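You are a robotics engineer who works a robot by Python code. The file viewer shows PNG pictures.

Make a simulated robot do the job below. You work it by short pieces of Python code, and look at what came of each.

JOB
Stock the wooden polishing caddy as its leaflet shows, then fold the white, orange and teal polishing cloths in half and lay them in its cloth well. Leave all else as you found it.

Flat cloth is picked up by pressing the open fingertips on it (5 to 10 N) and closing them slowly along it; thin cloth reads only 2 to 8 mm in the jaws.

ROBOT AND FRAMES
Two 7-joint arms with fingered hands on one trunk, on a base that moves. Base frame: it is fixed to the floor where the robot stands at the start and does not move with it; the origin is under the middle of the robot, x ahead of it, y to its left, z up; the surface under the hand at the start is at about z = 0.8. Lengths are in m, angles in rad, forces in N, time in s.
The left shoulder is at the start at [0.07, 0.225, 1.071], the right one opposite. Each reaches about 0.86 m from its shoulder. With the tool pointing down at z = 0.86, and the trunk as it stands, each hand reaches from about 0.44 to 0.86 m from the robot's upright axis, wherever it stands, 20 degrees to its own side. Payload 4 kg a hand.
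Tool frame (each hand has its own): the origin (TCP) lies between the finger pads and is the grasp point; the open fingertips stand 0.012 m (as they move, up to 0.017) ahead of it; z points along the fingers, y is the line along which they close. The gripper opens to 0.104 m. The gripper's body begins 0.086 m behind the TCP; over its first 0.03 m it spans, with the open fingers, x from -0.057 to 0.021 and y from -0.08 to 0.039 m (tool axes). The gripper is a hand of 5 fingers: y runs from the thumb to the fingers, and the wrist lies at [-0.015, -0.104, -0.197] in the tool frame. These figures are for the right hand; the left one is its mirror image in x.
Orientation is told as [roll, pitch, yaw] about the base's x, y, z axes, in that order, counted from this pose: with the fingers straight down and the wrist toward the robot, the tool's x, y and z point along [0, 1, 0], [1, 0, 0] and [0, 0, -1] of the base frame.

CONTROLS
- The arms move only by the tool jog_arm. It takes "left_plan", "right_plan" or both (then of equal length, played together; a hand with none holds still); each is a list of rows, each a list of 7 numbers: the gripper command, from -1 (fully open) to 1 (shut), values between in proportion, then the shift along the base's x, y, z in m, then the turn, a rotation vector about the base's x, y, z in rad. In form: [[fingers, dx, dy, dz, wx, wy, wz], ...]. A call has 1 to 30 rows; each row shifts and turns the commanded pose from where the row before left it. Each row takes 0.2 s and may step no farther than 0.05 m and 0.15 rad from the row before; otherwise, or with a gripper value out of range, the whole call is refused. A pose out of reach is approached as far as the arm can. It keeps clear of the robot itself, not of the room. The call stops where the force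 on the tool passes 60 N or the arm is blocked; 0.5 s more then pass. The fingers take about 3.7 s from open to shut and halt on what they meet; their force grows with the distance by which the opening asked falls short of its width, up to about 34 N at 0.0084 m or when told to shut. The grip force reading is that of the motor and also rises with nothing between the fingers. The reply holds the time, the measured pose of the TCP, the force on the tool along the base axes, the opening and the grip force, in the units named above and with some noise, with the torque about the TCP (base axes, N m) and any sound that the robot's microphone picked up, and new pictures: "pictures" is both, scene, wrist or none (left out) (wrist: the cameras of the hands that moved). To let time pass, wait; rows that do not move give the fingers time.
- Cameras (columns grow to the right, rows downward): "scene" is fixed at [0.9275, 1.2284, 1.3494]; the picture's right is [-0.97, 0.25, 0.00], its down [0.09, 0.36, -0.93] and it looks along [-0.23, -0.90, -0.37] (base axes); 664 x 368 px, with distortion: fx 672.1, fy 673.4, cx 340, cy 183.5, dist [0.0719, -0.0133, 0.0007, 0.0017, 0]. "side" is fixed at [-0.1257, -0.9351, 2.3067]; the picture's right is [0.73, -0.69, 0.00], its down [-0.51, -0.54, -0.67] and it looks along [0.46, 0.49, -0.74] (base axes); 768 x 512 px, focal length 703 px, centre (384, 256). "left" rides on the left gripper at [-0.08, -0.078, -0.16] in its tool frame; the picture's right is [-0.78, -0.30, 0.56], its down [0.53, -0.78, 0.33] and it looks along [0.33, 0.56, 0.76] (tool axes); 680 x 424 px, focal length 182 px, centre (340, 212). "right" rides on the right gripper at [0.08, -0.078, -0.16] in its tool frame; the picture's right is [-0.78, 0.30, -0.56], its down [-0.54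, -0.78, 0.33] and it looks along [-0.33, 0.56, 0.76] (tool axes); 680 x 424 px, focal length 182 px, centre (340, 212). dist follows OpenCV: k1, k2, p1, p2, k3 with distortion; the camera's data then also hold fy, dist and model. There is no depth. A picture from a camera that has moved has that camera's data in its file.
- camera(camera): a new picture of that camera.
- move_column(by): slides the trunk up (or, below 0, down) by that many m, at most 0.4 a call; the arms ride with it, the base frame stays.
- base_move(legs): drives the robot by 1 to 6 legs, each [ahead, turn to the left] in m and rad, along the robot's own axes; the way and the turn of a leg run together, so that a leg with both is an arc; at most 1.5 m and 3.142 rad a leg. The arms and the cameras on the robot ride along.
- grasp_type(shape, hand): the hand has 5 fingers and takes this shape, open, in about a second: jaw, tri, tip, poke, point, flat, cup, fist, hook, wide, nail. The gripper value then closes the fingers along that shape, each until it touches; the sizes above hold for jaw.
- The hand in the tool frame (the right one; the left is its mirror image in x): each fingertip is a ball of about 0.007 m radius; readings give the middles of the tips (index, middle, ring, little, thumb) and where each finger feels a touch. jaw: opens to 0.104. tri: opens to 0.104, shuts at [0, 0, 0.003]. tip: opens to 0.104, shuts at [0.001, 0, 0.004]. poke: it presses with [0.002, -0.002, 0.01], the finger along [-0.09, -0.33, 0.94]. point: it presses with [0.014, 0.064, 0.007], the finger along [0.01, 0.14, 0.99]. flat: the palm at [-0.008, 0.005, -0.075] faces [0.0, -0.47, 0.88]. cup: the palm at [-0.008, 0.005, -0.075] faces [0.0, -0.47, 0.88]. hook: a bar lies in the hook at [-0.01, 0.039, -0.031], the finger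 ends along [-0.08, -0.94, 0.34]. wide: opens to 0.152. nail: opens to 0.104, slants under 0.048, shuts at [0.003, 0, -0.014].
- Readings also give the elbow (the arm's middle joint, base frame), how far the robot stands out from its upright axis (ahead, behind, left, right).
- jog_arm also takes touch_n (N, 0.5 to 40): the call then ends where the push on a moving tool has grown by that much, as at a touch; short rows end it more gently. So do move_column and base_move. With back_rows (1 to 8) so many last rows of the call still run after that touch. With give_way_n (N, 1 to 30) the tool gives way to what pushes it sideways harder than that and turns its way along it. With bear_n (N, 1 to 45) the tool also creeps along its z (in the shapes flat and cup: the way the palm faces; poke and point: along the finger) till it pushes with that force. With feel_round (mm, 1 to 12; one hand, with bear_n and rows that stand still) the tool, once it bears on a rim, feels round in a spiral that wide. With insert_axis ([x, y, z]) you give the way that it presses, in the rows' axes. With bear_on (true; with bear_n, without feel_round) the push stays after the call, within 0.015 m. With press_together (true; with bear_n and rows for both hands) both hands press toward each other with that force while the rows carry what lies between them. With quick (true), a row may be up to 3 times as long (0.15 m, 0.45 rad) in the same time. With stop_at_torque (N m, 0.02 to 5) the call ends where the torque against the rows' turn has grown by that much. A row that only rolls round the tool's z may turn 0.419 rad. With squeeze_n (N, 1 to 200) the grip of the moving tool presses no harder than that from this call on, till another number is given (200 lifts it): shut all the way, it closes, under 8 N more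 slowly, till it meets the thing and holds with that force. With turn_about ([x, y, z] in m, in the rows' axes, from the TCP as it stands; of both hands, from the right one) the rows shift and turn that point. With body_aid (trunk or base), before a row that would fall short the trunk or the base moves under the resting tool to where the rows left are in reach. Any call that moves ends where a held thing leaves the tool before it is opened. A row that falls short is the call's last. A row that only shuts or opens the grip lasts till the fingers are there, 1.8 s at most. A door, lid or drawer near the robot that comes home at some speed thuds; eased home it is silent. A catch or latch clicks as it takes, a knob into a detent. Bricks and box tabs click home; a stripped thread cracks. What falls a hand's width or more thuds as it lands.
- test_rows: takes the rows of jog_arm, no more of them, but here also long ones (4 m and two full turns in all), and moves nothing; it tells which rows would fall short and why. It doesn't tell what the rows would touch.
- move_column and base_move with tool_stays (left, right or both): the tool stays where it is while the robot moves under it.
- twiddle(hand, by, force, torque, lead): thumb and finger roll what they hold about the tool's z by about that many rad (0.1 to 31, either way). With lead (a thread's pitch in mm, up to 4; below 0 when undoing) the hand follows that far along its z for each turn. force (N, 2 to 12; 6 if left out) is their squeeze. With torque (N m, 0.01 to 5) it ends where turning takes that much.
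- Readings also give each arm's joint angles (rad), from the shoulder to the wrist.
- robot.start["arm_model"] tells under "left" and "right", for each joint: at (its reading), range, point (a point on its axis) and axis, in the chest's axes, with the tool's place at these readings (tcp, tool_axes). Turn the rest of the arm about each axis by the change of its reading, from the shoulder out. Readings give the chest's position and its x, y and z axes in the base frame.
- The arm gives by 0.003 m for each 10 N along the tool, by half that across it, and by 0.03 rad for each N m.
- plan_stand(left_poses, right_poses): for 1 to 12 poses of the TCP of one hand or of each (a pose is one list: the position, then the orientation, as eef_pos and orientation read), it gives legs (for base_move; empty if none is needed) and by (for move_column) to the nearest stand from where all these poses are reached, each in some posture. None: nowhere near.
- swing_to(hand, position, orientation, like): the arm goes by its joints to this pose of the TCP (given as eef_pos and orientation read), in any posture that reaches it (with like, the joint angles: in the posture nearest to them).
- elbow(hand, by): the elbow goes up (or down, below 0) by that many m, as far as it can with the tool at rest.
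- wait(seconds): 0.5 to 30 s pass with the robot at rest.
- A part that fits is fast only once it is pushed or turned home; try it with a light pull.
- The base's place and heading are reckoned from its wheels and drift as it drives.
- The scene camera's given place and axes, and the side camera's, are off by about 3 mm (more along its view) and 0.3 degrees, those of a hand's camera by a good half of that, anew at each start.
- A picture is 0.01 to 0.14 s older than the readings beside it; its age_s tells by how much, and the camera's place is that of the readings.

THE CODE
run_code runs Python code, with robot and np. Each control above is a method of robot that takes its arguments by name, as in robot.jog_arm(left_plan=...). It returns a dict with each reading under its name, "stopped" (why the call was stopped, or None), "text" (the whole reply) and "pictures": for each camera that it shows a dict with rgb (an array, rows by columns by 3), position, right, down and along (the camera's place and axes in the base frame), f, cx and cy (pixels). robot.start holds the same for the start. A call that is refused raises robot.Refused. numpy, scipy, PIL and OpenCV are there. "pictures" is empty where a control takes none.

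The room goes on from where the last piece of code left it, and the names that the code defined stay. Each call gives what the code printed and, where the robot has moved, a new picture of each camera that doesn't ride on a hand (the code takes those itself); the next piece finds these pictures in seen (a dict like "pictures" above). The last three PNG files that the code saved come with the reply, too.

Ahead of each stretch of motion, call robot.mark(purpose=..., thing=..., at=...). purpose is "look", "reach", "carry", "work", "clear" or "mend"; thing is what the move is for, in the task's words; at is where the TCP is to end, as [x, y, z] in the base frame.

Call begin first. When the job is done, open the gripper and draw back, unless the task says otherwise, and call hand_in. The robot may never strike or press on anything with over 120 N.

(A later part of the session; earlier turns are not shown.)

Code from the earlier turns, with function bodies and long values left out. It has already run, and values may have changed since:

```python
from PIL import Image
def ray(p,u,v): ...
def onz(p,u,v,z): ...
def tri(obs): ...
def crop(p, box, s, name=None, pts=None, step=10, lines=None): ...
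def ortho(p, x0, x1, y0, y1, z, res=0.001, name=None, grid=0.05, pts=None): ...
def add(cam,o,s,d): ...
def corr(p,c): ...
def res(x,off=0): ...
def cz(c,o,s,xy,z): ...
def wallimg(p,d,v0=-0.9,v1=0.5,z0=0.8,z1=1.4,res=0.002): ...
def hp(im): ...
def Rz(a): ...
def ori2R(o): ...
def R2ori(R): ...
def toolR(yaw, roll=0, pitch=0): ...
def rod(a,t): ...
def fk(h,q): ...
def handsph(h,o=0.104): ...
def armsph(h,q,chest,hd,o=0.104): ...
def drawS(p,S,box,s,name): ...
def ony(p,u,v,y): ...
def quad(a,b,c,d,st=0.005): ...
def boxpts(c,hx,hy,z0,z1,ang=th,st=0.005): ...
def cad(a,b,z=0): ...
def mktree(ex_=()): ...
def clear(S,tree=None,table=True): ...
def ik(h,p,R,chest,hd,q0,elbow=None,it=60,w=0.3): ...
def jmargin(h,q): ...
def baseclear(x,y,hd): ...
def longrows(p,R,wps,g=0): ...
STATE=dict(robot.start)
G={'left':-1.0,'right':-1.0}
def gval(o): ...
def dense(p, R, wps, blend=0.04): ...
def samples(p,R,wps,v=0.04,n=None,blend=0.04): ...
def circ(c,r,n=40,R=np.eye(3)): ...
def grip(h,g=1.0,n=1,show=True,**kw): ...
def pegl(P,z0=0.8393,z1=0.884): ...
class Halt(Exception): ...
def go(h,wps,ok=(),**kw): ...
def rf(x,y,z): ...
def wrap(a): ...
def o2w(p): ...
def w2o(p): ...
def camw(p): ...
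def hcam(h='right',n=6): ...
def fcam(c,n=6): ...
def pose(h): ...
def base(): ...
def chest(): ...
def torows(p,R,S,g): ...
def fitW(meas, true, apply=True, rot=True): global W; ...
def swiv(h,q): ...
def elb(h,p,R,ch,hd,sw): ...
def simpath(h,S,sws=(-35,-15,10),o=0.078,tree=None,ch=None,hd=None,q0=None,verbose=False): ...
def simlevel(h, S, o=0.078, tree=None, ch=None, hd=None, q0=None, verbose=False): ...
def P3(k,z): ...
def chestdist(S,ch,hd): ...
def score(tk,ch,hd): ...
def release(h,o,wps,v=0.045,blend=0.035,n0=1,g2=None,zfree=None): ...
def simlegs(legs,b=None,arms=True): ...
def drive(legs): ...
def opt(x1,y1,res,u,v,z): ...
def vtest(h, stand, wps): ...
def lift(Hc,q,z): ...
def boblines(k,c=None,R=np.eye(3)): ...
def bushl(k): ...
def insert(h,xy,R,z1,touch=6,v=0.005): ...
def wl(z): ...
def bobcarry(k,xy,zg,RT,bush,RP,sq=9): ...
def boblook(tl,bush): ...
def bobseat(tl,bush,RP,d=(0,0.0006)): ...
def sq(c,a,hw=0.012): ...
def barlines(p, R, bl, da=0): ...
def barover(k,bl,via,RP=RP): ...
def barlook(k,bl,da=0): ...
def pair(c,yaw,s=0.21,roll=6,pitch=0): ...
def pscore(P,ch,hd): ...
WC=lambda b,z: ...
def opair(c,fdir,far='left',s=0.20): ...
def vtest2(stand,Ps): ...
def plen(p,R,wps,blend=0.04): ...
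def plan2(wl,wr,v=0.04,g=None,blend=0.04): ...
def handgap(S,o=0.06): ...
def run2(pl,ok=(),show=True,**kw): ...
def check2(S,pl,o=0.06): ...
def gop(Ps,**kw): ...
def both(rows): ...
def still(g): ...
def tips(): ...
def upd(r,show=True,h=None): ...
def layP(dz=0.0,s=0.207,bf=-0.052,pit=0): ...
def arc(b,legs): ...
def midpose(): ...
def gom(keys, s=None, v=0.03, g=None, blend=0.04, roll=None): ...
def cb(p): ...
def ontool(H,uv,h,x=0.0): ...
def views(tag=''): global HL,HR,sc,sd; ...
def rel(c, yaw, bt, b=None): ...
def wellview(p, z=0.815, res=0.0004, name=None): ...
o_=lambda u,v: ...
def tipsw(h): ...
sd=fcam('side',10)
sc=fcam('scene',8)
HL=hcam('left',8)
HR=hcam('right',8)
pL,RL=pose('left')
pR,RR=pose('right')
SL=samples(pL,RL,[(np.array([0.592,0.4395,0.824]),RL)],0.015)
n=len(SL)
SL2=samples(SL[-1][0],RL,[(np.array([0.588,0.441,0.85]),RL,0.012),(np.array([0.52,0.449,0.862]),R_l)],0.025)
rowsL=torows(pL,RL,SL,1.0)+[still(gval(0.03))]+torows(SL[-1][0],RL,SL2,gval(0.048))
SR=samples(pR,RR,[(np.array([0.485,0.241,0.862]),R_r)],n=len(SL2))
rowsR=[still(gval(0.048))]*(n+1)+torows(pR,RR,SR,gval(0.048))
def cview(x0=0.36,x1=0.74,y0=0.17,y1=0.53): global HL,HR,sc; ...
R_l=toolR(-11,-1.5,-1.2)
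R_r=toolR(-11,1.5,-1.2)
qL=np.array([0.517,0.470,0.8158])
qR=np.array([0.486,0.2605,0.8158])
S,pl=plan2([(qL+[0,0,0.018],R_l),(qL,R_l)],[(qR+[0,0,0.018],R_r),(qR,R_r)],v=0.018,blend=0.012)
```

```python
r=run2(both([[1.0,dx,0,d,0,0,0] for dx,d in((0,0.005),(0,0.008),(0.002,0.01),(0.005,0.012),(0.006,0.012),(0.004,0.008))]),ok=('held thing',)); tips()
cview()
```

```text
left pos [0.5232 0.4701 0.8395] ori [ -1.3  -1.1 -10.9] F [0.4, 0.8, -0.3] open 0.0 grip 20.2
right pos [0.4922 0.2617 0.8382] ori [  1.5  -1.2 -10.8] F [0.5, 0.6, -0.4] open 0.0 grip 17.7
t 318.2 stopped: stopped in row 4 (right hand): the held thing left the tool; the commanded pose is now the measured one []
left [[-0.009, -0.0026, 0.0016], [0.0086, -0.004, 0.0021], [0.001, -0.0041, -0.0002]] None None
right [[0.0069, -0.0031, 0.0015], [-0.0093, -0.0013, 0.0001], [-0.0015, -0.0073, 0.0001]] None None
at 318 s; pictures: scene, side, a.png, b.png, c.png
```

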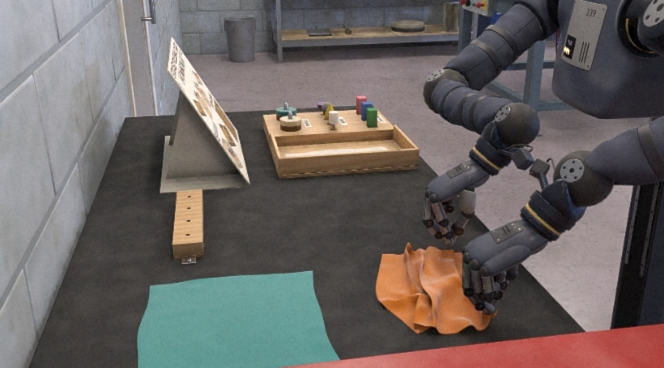

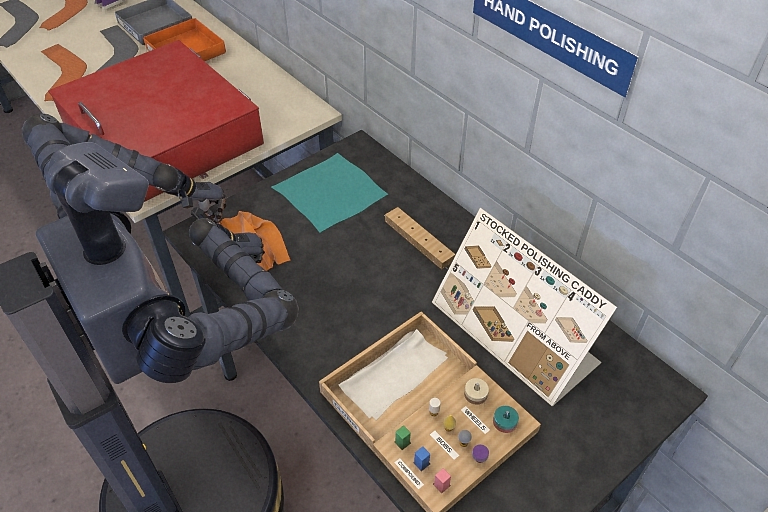

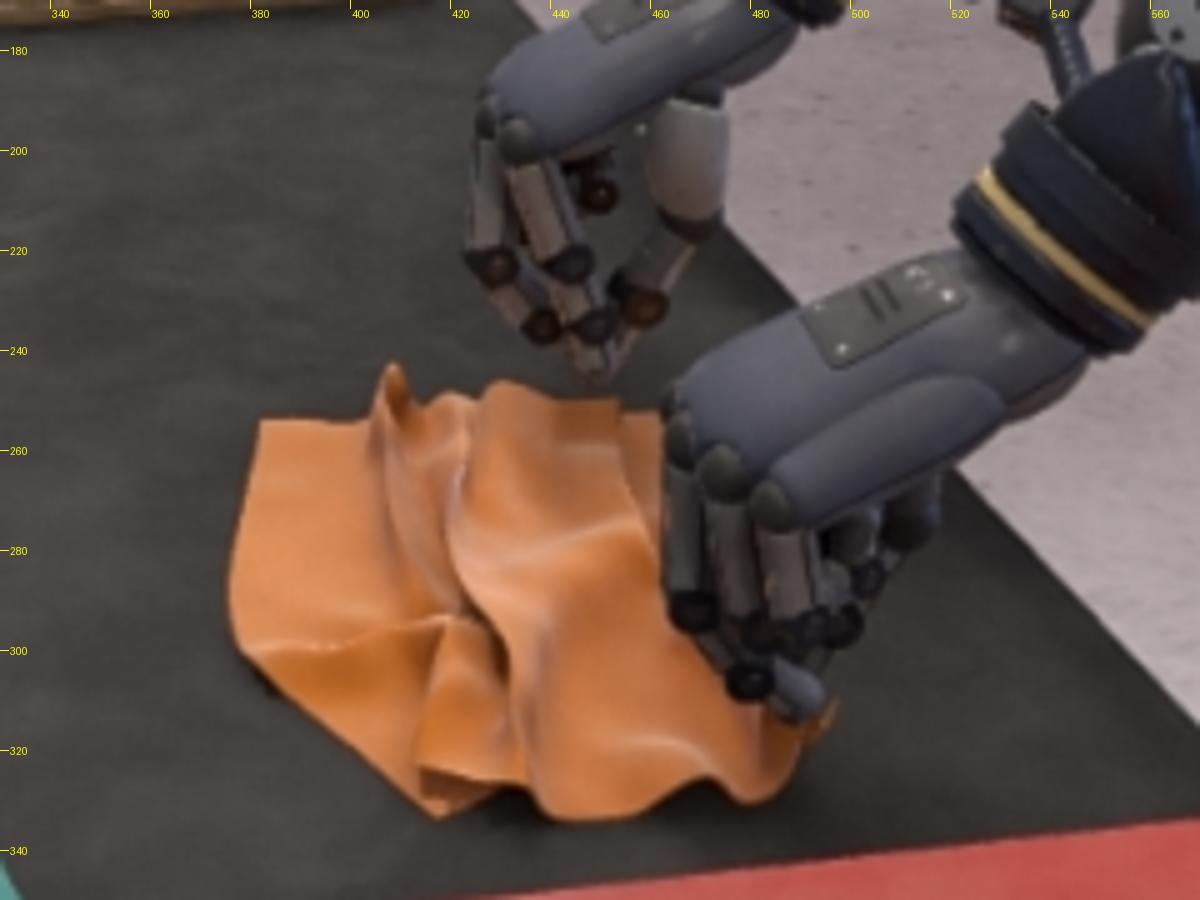

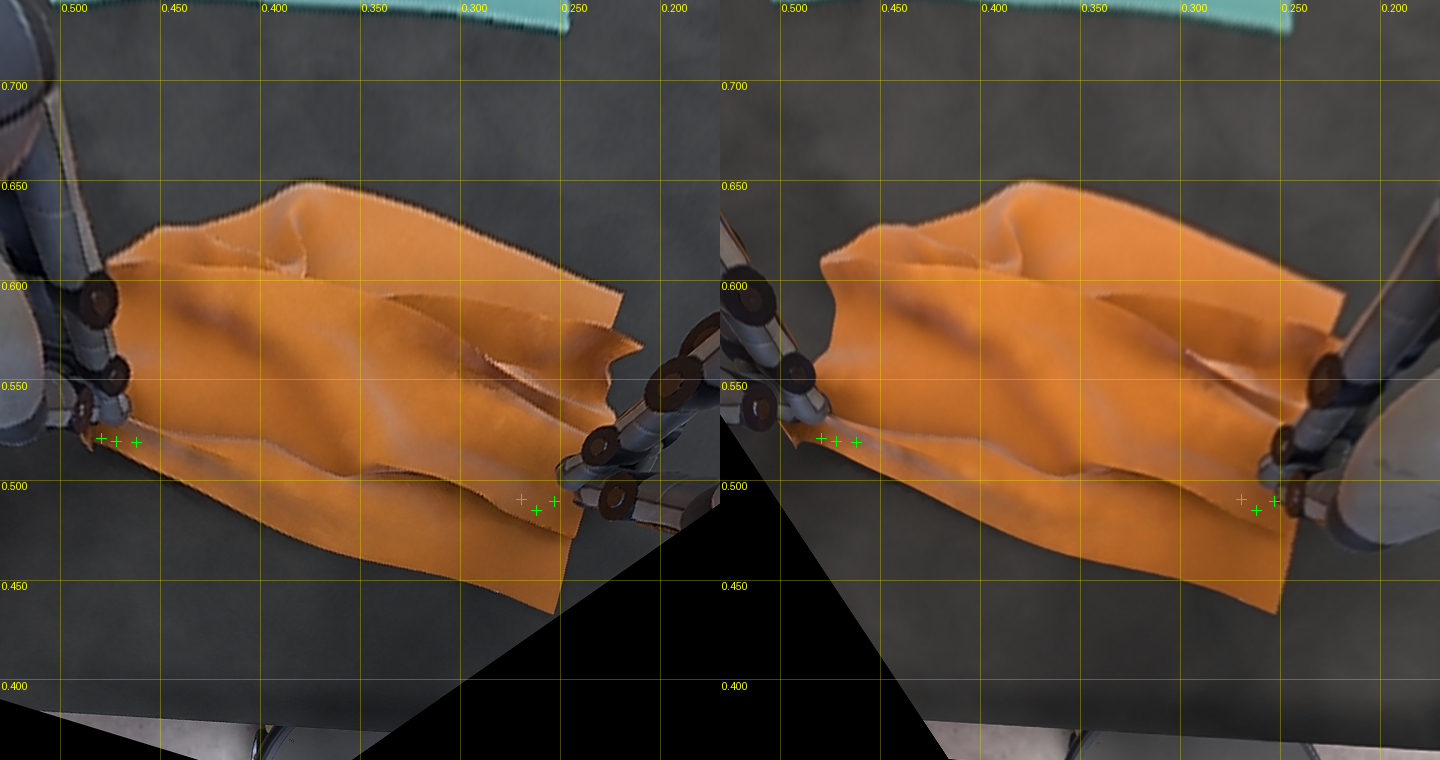

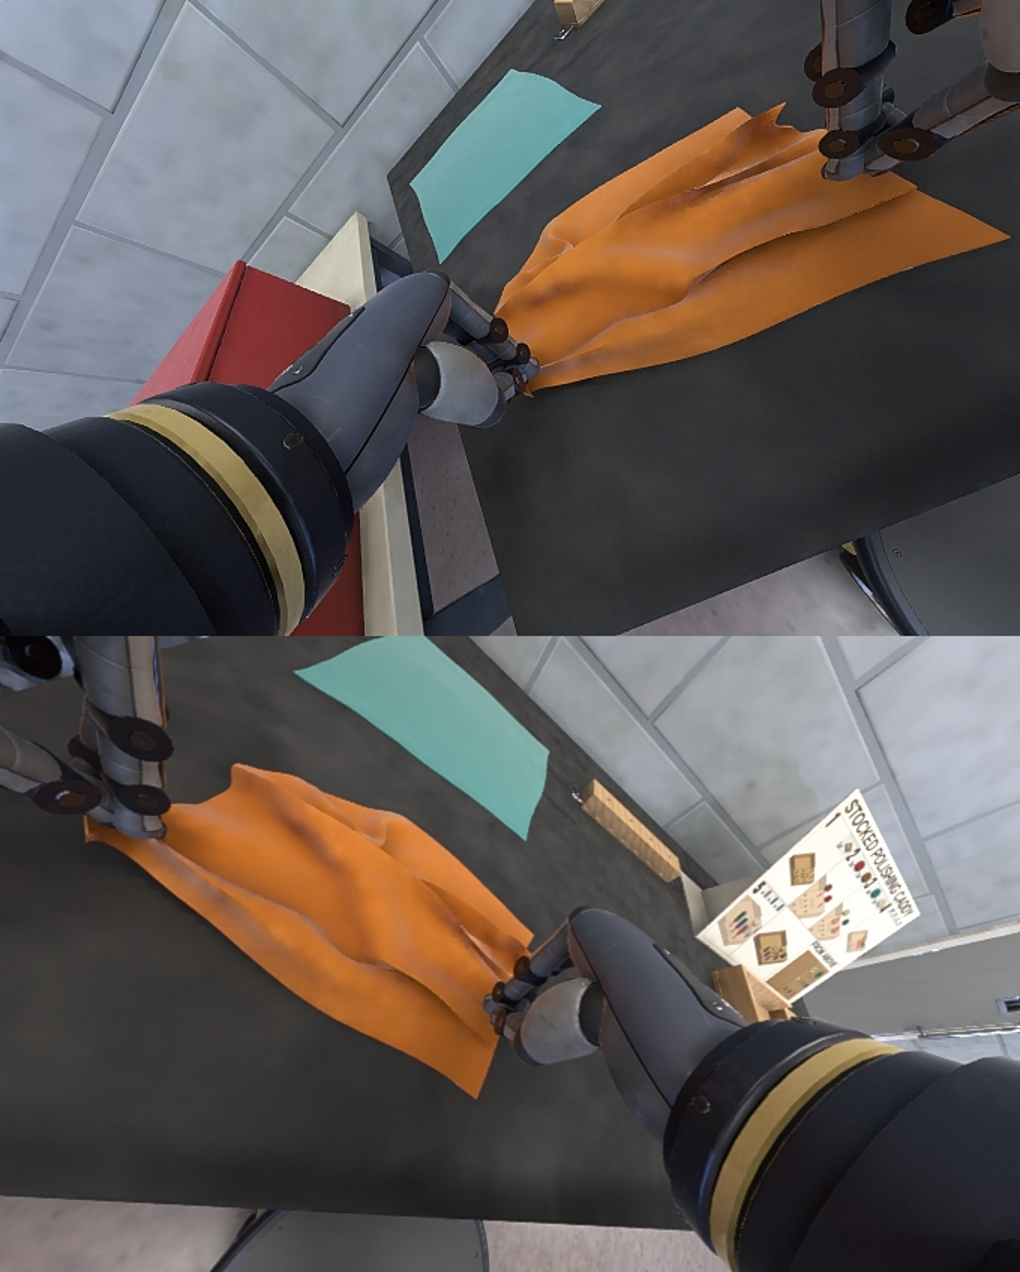

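```python
import time
pL,RL=pose('left'); pR,RR=pose('right')
wlft=[(np.array([0.545,0.45,0.92]),toolR(-11,-3,-8)),(np.array([0.61,0.385,1.085]),toolR(-14,-10,-28))]
wrgt=[(np.array([0.495,0.235,0.875]),toolR(-8,10,-1)),(np.array([0.52,0.20,0.88]),toolR(0,35,0))]
S,pl=plan2(wlft,wrgt,v=0.022)
for row in pl['left_plan']: row[0]=1.0
for row in pl['right_plan']: row[0]=gval(0.05)
ok_=check2(S,pl,o=0.05); print(STATE['left_joint angles'],STATE['right_joint angles'])
```

```text
15 rows ['every row is in reach'] gap 0.016
sw -20 hand 0.125 (sph 12,row 0) arm 0.160 (sph 25,row 0) jm 0.02 (j3,row 0) err 0.1062 D 0.31..0.34
sw -20 hand 0.054 (sph 12,row 0) arm 0.130 (sph 21,row 14) jm 0.19 (j2,row 0) err 0.0000 D 0.40..0.48
[0.525, 1.649, -1.154, 2.135, 0.592, -0.508, 1.061] [0.974, -0.227, -1.588, 1.538, 0.316, -1.758, 1.698]
at 318 s; pictures: scene, side
```

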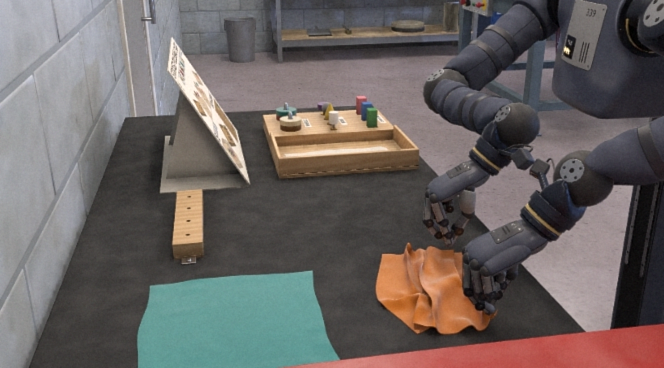

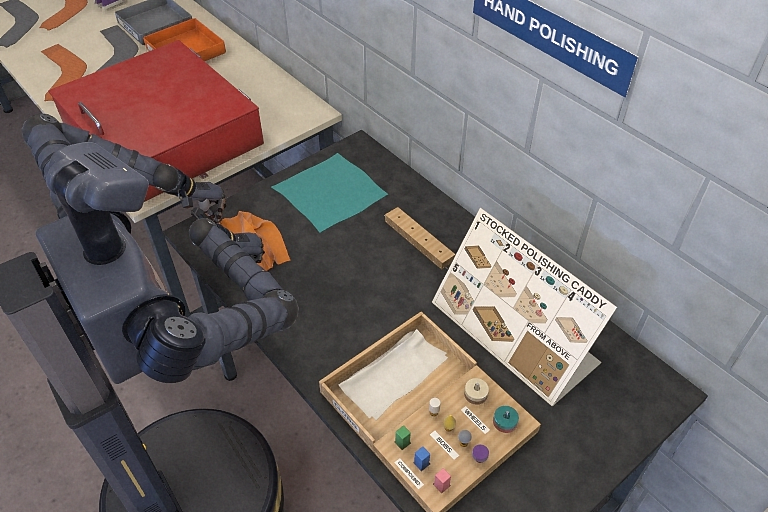

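```python
robot.mark(purpose='mend',thing='orange polishing cloth',at=[float(a) for a in w2o(wlft[-1][0])])
r=run2(pl,ok=('held thing',)); tips()
def aview():
    global sc,HL,HR,sd
    sc=fcam('scene',8); HL=hcam('left',8); HR=hcam('right',8); sd=fcam('side',8)
    crop(sc,(300,60,580,350),3.6,'a.png',step=20); crop(sd,(160,110,360,310),5,'b.png',step=20)
    Image.fromarray(np.vstack([HL['rgb'],HR['rgb']])).resize((1020,1272),Image.BICUBIC).save('c.png')
aview()
```

```text
left pos [0.6096 0.3853 1.0849] ori [ -9.8 -28.1 -13.7] F [-2.0, -0.1, -1.7] open 0.0 grip 0.1
right pos [0.5201 0.2002 0.8807] ori [35.   0.1 -0.1] F [0.4, 1.4, 0.4] open 0.0496 grip 0.1
t 321.8 stopped: None []
left [[-0.0091, 0.0042, 0.0042], [0.0093, 0.0047, 0.004], [0.0004, -0.0093, 0.0035]] None None
right [[0.0089, 0.0322, 0.0044], [-0.0084, 0.0334, 0.0033], [0.0007, -0.033, 0.0027]] None None
at 322 s; pictures: scene, side, a.png, b.png, c.png
```

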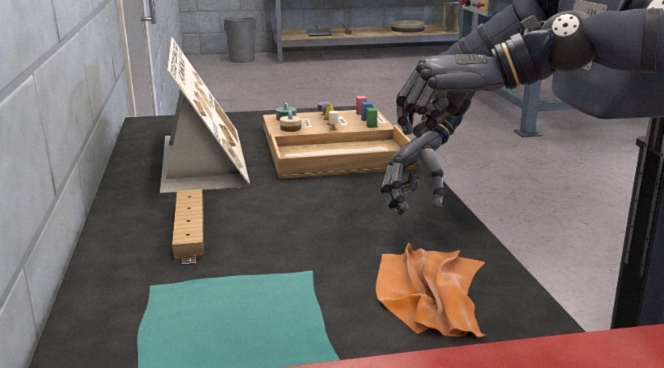

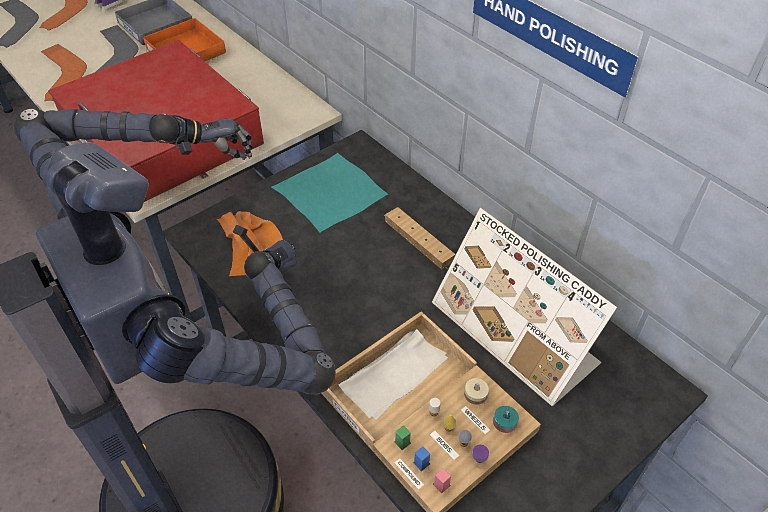

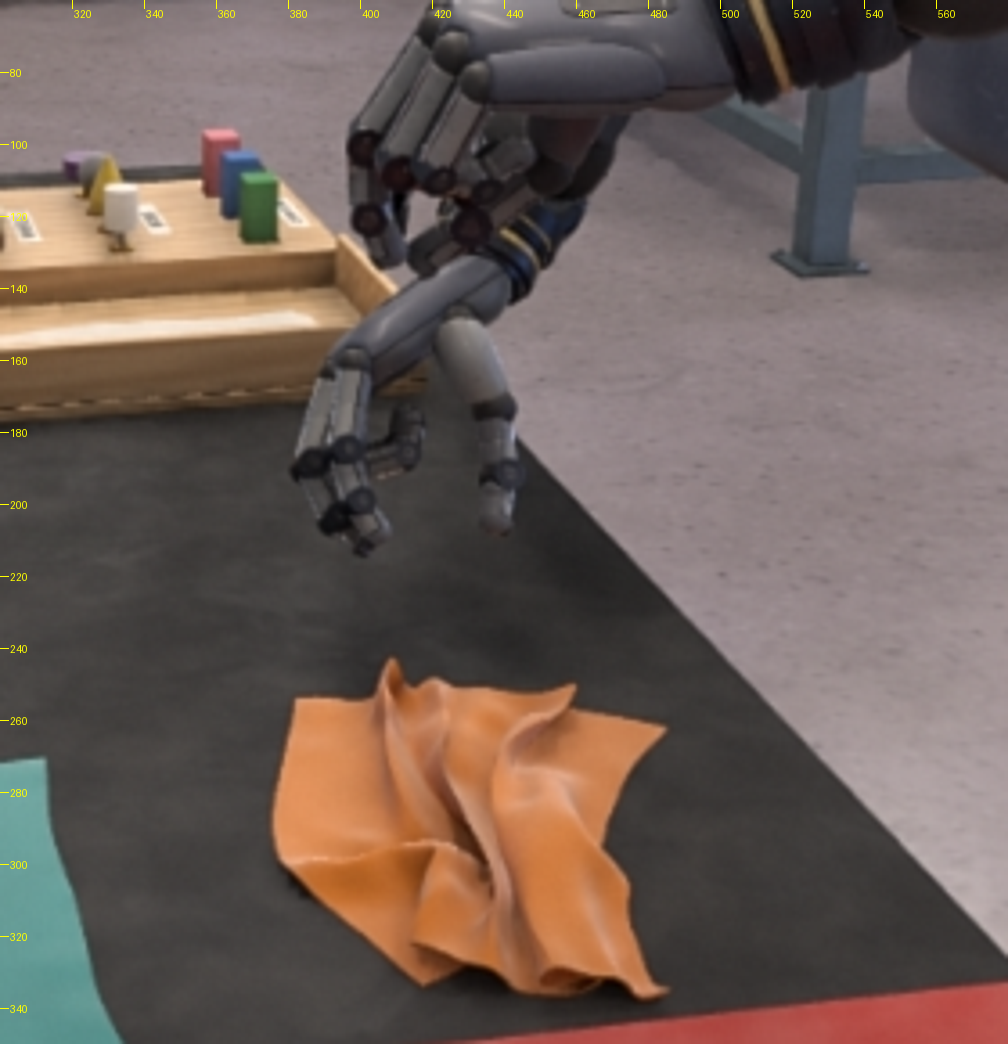

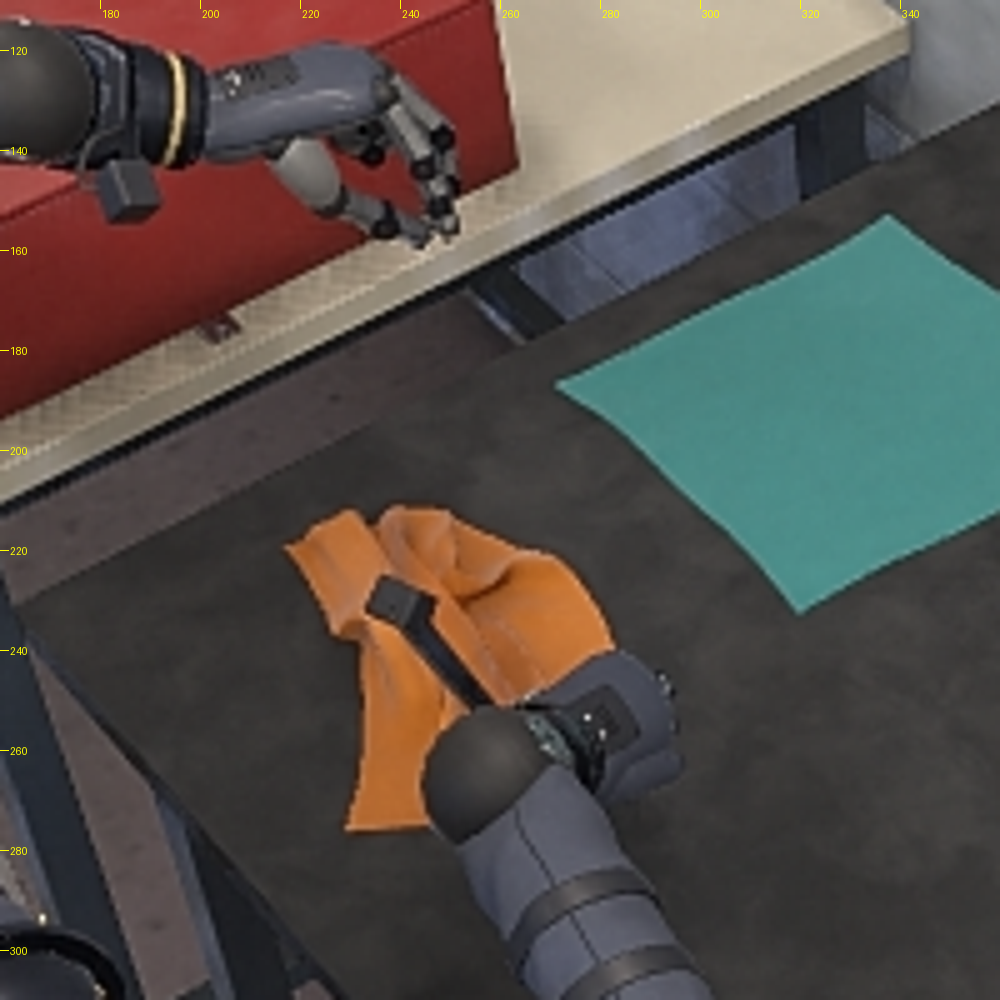

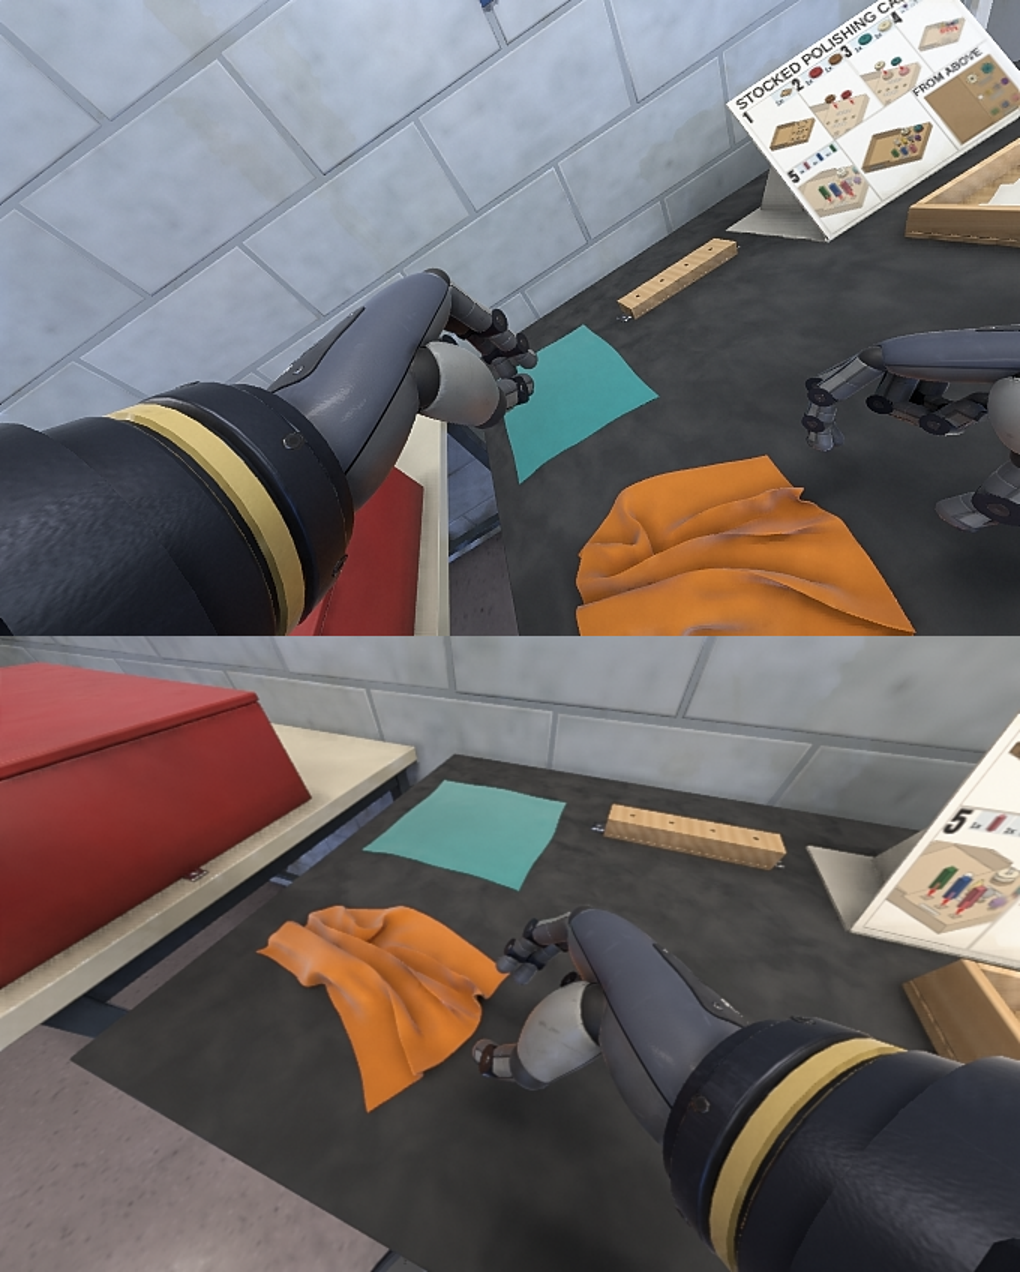

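```python
Image.fromarray(np.hstack([np.array(ortho(p,0.40,0.68,0.19,0.53,0.803,0.0005)) for p in(HL,HR)])).save('a.png')
crop(sc,(360,235,500,345),8,'b.png',step=10)
crop(HR,(160,165,350,325),6,'c.png',step=10)
print([k for k in STATE])
```

```text
['stopped', 'text', 'clock', 'left_eef_pos', 'left_orientation', 'left_wrist_force', 'left_moment', 'left_opening', 'left_finger_force', 'left_shape', 'left_fingertips', 'left_joint angles', 'left_elbow', 'right_eef_pos', 'right_orientation', 'right_wrist_force', 'right_moment', 'right_opening', 'right_finger_force', 'right_shape', 'right_fingertips', 'right_joint angles', 'right_elbow', 'trunk travel left (down, up)', 'robot x, y, heading', 'stands out', 'chest position', 'chest axes', 'pictures', 'arm_model', "right joints allow a turn about the tool's z of", 'stopped in row 2 (right hand)', 'cut short', 'stopped in row 11 (right hand)', 'stopped in row 10 (right hand)', "left joints allow a turn about the tool's z of", 'stopped in row 8 (left hand)', 'stopped in row 4 (left hand)', 'stopped in row 5 (right hand)', 'stopped in row 4 (right hand)']
at 322 s; pictures: a.png, b.png, c.png
```

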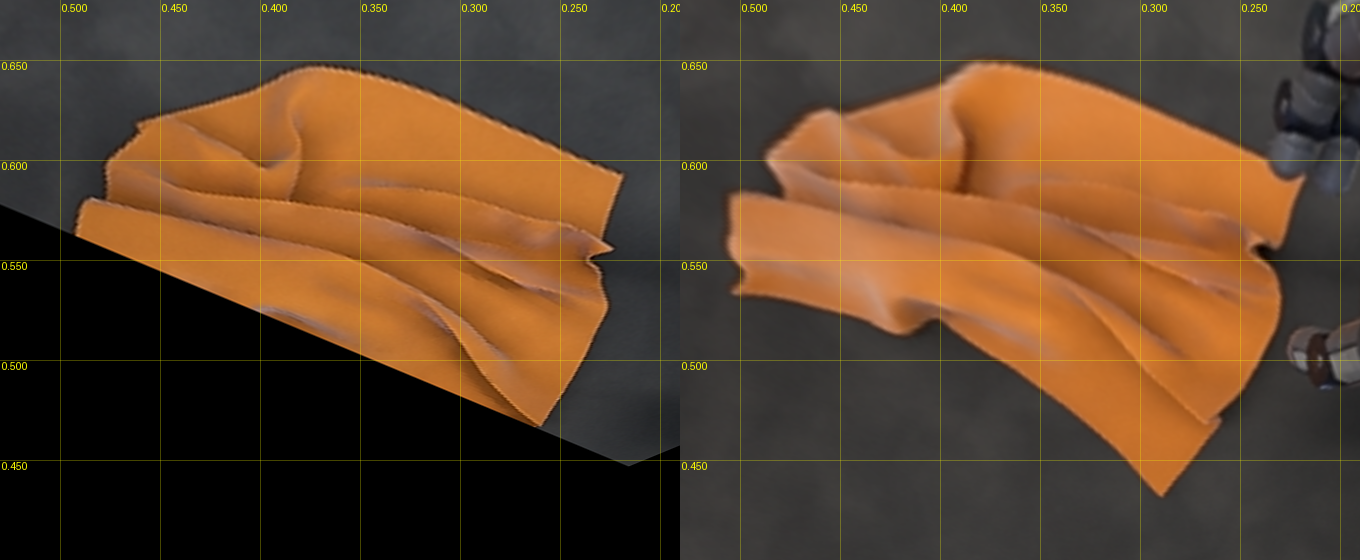

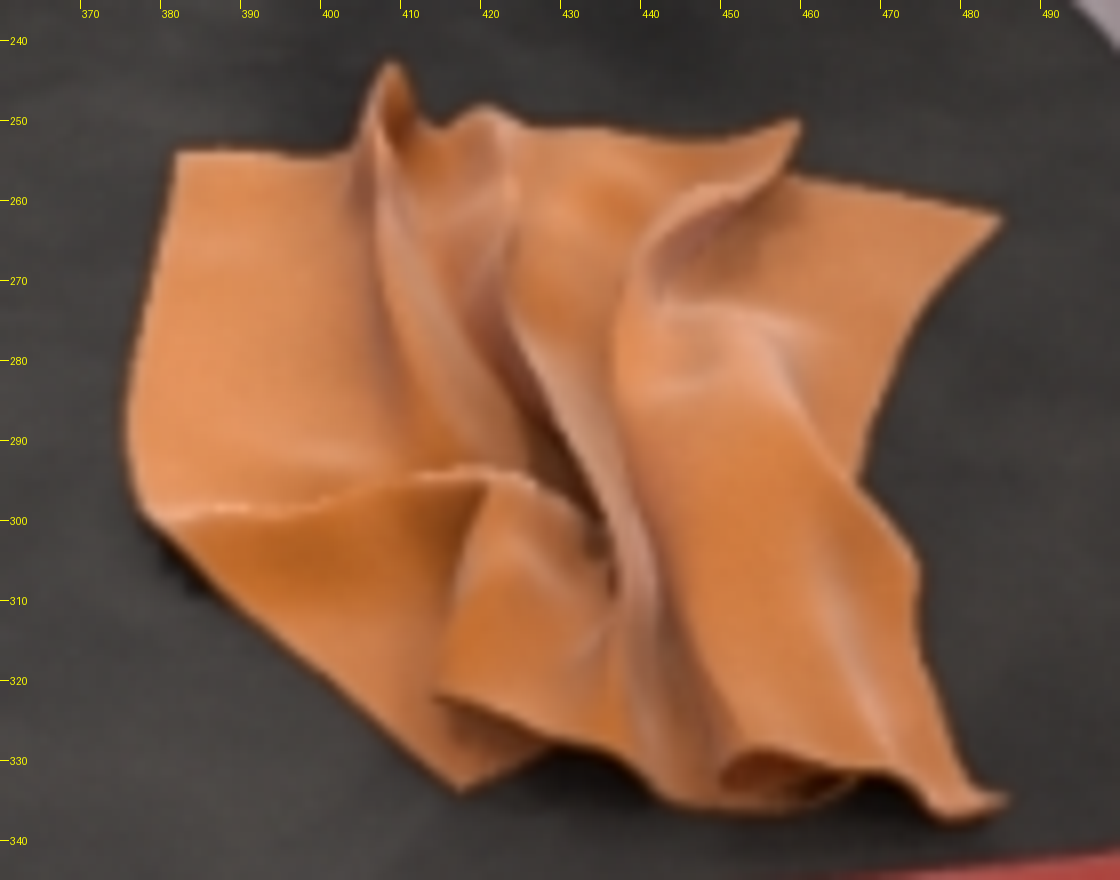

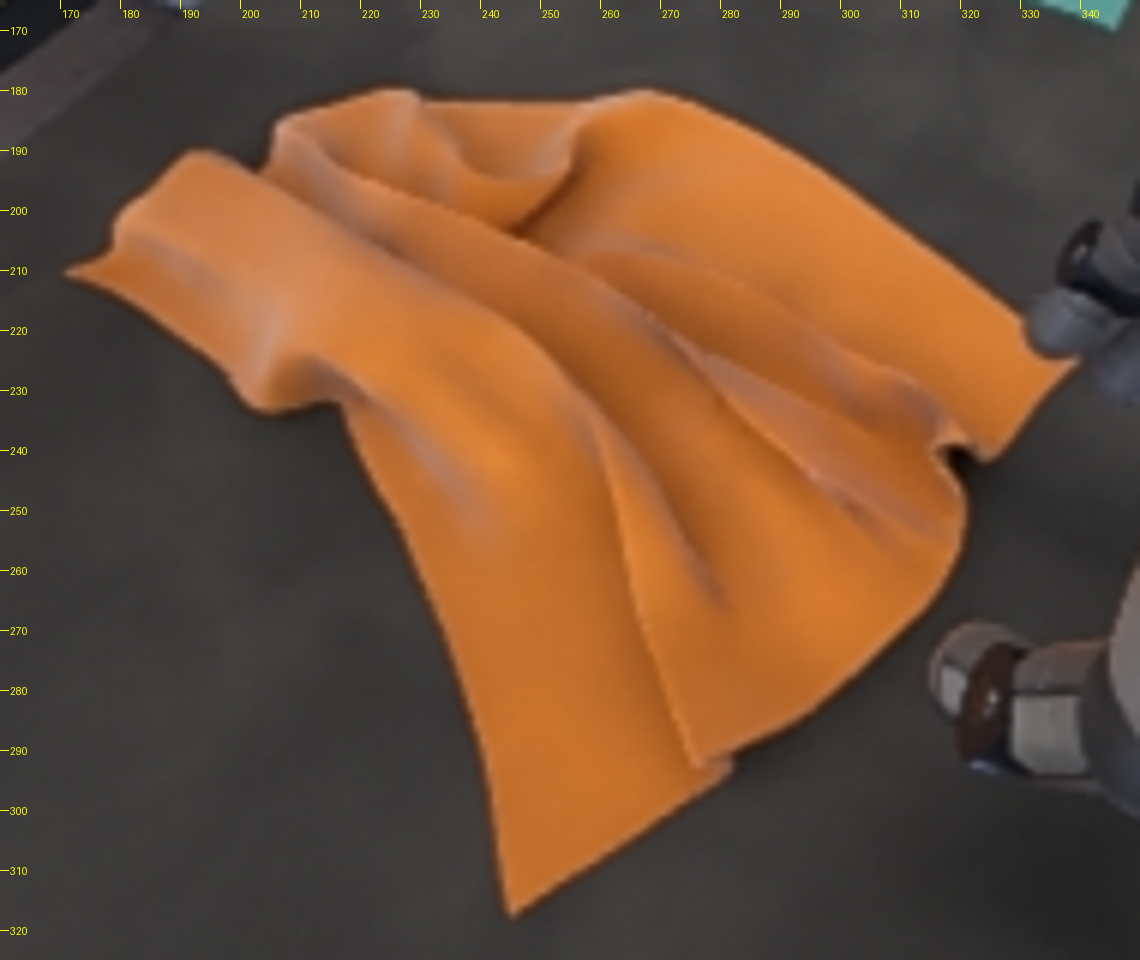

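```python
Rt=toolR(72,0,-0.5); q=np.array([0.5925,0.266,0.8155])
p,R=pose('right')
S=samples(p,R,[(q+[0,-0.01,0.055],Rt),(q+[0,0,0.03],Rt)],0.035)
rows=torows(p,R,S,gval(0.052))
t=[l for l in robot.test_rows(right_plan=rows+[[gval(0.052),0,0,-0.035,0,0,0]])['text'].split('\n') if 'fingertips' not in l]; print(len(rows),t)
simpath('right',S,sws=(-20,0))
if t==['every row is in reach']:
    robot.mark(purpose='mend',thing='orange polishing cloth',at=[float(a) for a in w2o(q)])
    upd(robot.grasp_type(shape='tip',hand='right'),show=False)
    p,R=pose('right'); rows=torows(p,R,S,gval(0.052)); G['right']=gval(0.052)
    r=upd(robot.jog_arm(right_plan=rows),h='right'); print(STATE['right_fingertips'])
    aview()
```

```text
16 ['every row is in reach']
sw -20 hand 0.058 (sph 12,row 15) arm 0.131 (sph 21,row 0) jm 0.32 (j2,row 15) err 0.0000 D 0.40..0.56
sw 0 hand 0.058 (sph 12,row 15) arm 0.196 (sph 24,row 0) jm 0.32 (j2,row 15) err 0.0000 D 0.40..0.56
right pos [0.5935 0.2652 0.8454] ori [ 0.  -0.7 72.1] F [0.2, 0.4, 0.6] open 0.0512 grip 0.0
t 327.1 stopped: None []
[[-0.0002, 0.0331, 0.0041], [-0.0094, -0.0044, -0.0473], [-0.0241, -0.0076, -0.0557], [-0.0358, -0.0084, -0.0617], [0.0005, -0.0335, 0.0032]]
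at 327 s; pictures: scene, side, a.png, b.png, c.png
```

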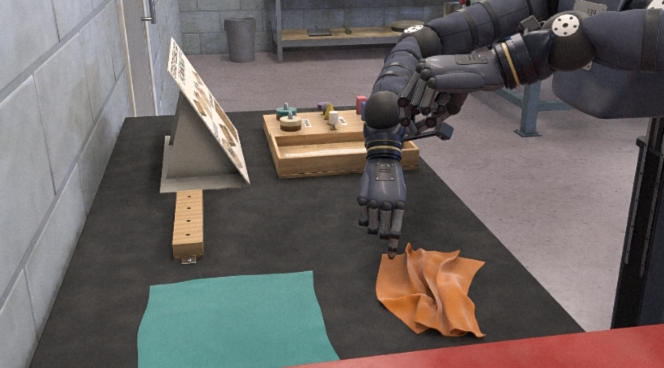

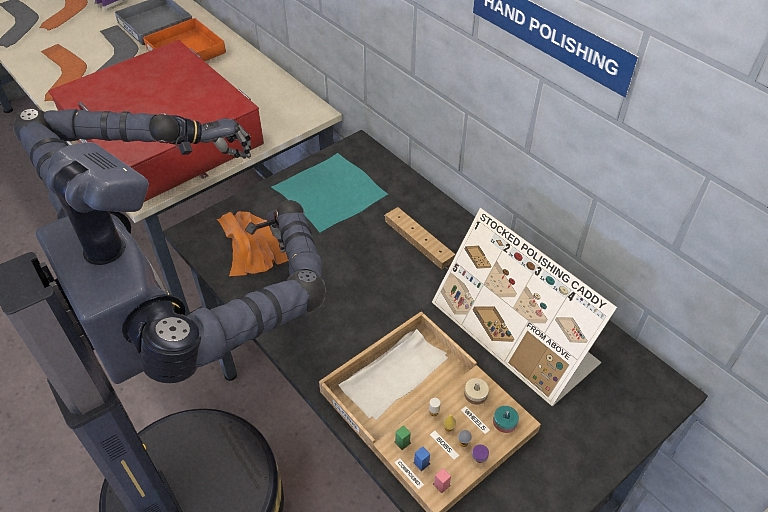

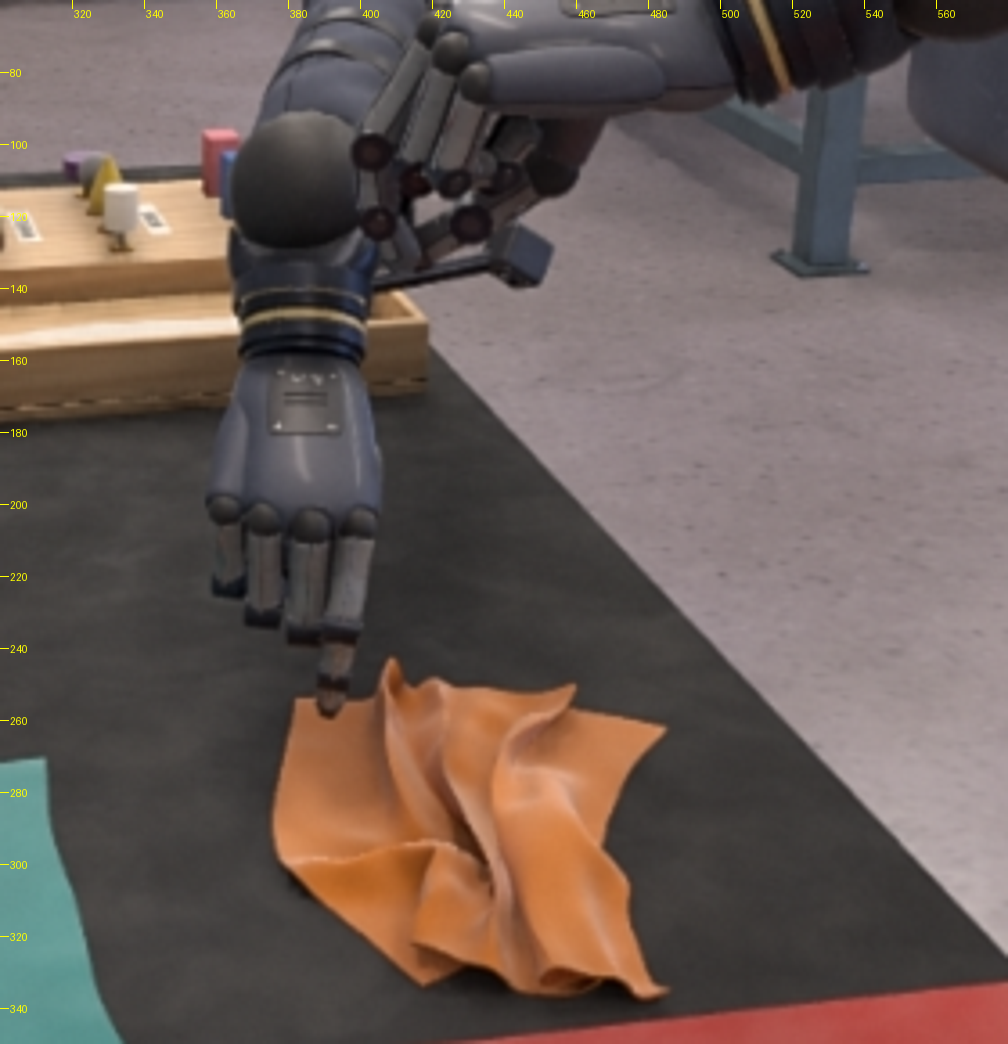

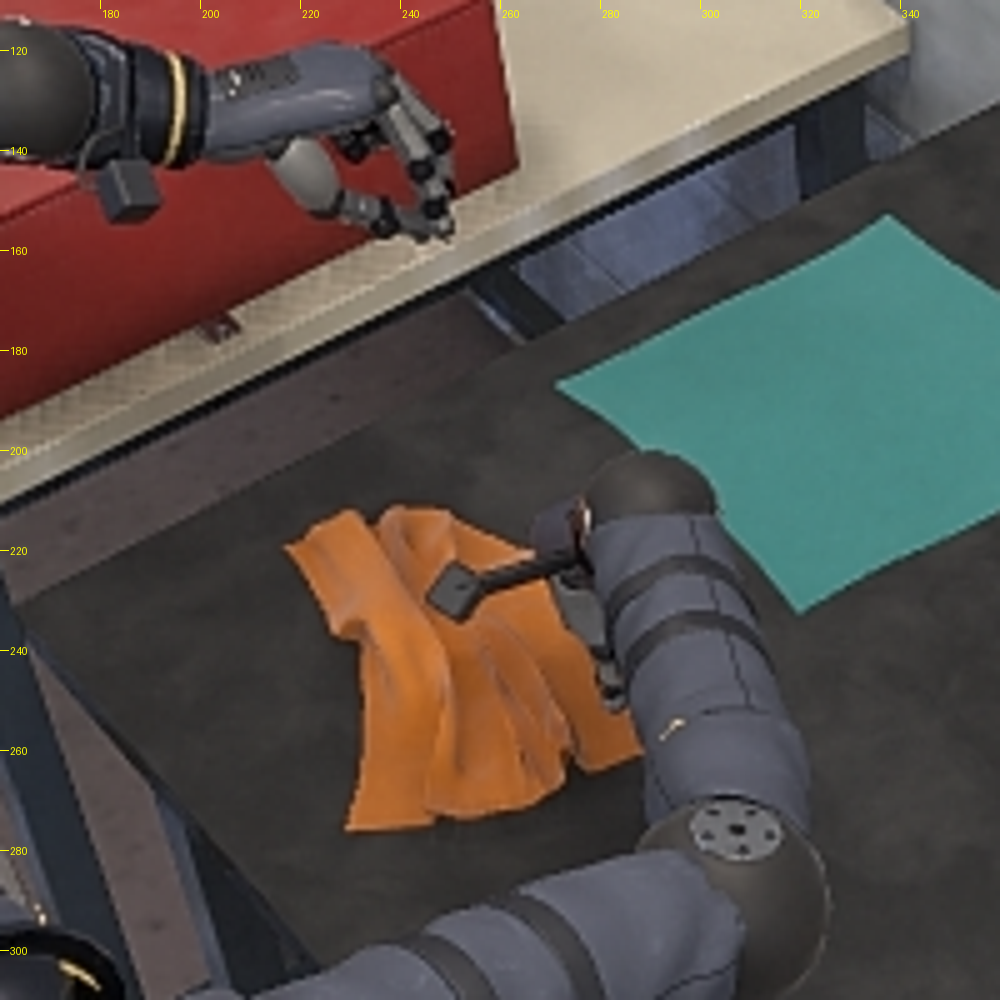

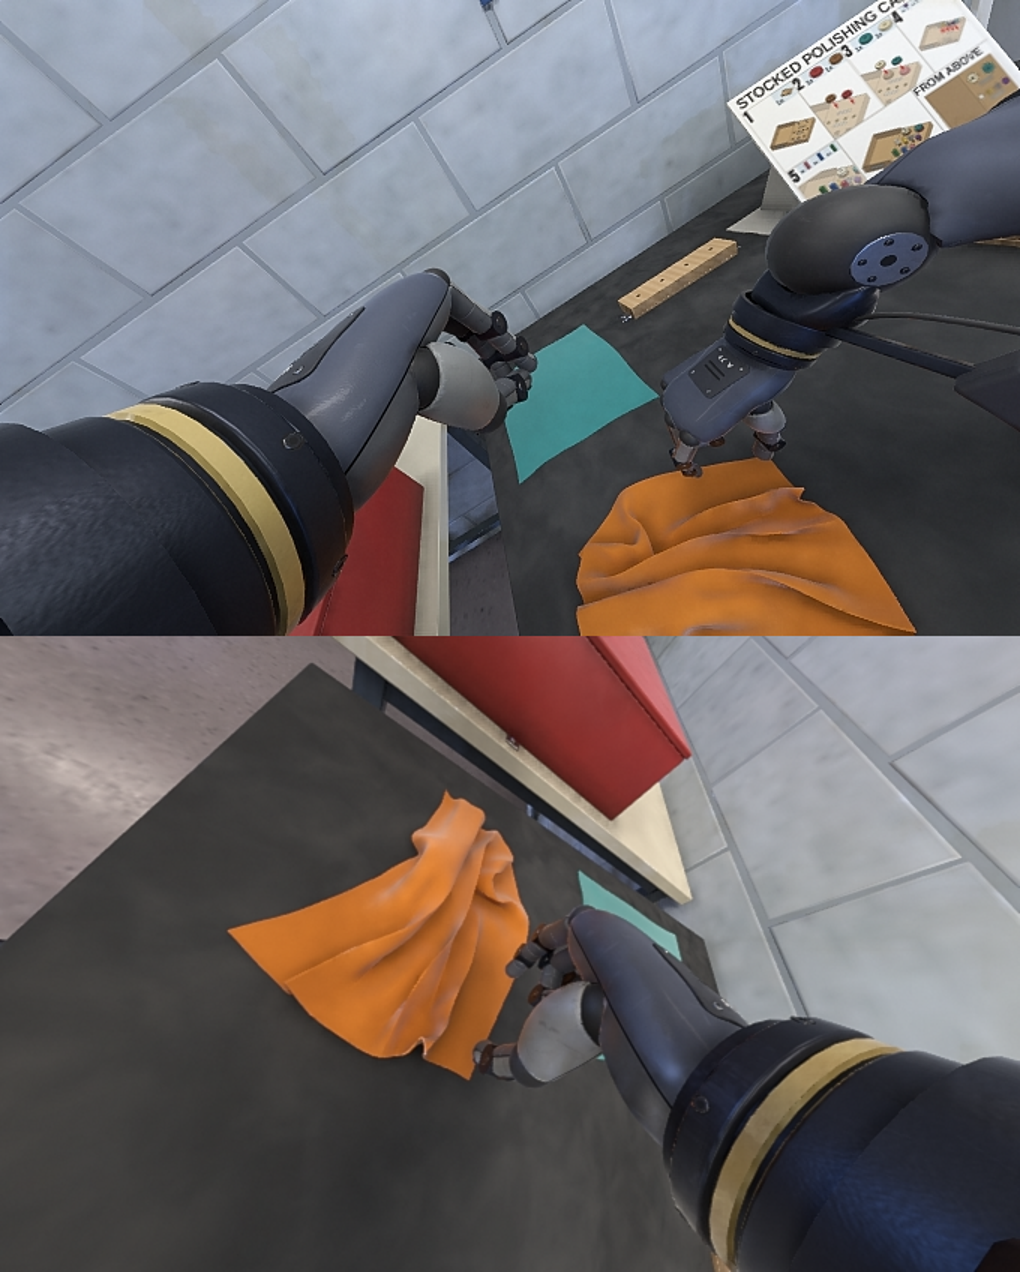

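```python
print(STATE['left_fingertips'],STATE['left_finger_force'],STATE['left_opening'])
p,R=pose('right'); S=samples(p,R,[(q,Rt)],0.015)
r=upd(robot.jog_arm(right_plan=torows(p,R,S,gval(0.052))),h='right')
r=upd(robot.jog_arm(right_plan=[still(gval(0.052))]*5+[still(1.0)]*4,bear_n=7,squeeze_n=7),h='right'); G['right']=1.0
print(r['text'])
sc=fcam('scene',8); HL=hcam('left',8); HR=hcam('right',8)
crop(sc,(350,215,500,345),7,'a.png',step=10); crop(HR,(240,170,400,320),6,'b.png',step=10); crop(HL,(400,260,560,380),7,'c.png',step=10)
```

```text
[[-0.0091, 0.0023, 0.0044], [0.0094, -0.0002, 0.0031], [0.0247, -0.0048, -0.0656], [0.0371, -0.0054, -0.0703], [0.0002, -0.0091, 0.0014]] 6.3 0.0024
right pos [0.5924 0.2659 0.8153] ori [ 0.1 -0.7 72.1] F [-0.1, 0.8, 0.7] open 0.0512 grip 0.0
t 328.4 stopped: None []
right pos [0.592  0.2648 0.8119] ori [-0.1 -0.3 72.2] F [-1.6, -2.4, 4.7] open 0.0144 grip 7.1
t 332.3 stopped: None []
clock: 332.3
left_eef_pos: [0.6946, 0.3241, 1.0856]
left_orientation: [-0.171, -0.49, -0.34]
left_wrist_force: [-0.6, 0.8, -1.5]
left_mean force: [-0.76, 1.1, -0.33]
left_moment: [-0.3, -0.1, -0.05]
left_opening: 0.0042
left_finger_force: 9.5
left_shape: tri
left_fingertips: [[-0.0089, 0.002, 0.0032], [0.0099, 0.0019, 0.0028], [0.0252, -0.0032, -0.0649], [0.037, -0.0065, -0.0697], [0.0002, -0.0097, 0.0005]]
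left_joint angles: [0.738, 1.702, -0.754, 2.258, 0.913, -0.489, 0.979]
left_elbow: [0.318, 0.648, 1.225]
right_eef_pos: [0.6655, 0.2068, 0.8119]
right_orientation: [-0.002, -0.005, 1.161]
right_wrist_force: [-1.6, -2.4, 4.7]
right_mean force: [-0.66, -0.64, 6.08]
right_moment: [-0.22, 0.11, 0.13]
right_opening: 0.0144
right_finger_force: 7.1
right_shape: tip
right_fingertips: [[0.0034, -0.0014, 0.0007], [-0.0095, -0.0023, -0.0578], [-0.0249, -0.007, -0.0644], [-0.0362, -0.0068, -0.071], [0.0001, -0.0204, 0.0026]]
right_joint angles: [1.211, -0.101, -1.648, 1.058, 1.45, -0.733, -0.293]
right_elbow: [0.449, -0.132, 1.077]
right joints allow a turn about the tool's z of: [1.396, -0.524]
trunk travel left (down, up): [-0.689, 0.251]
robot x, y, heading: [0.1264, 0.1247, -0.241]
stands out: [0.57, 0.27, 0.62, 0.31]
chest position: [0.1254, 0.1237, 1.1936]
chest axes: [[0.971, -0.239, 0.0006], [0.239, 0.971, 0.0006], [-0.0007, -0.0005, 1.0]]
at 333 s; pictures: scene, side, a.png, b.png, c.png
```

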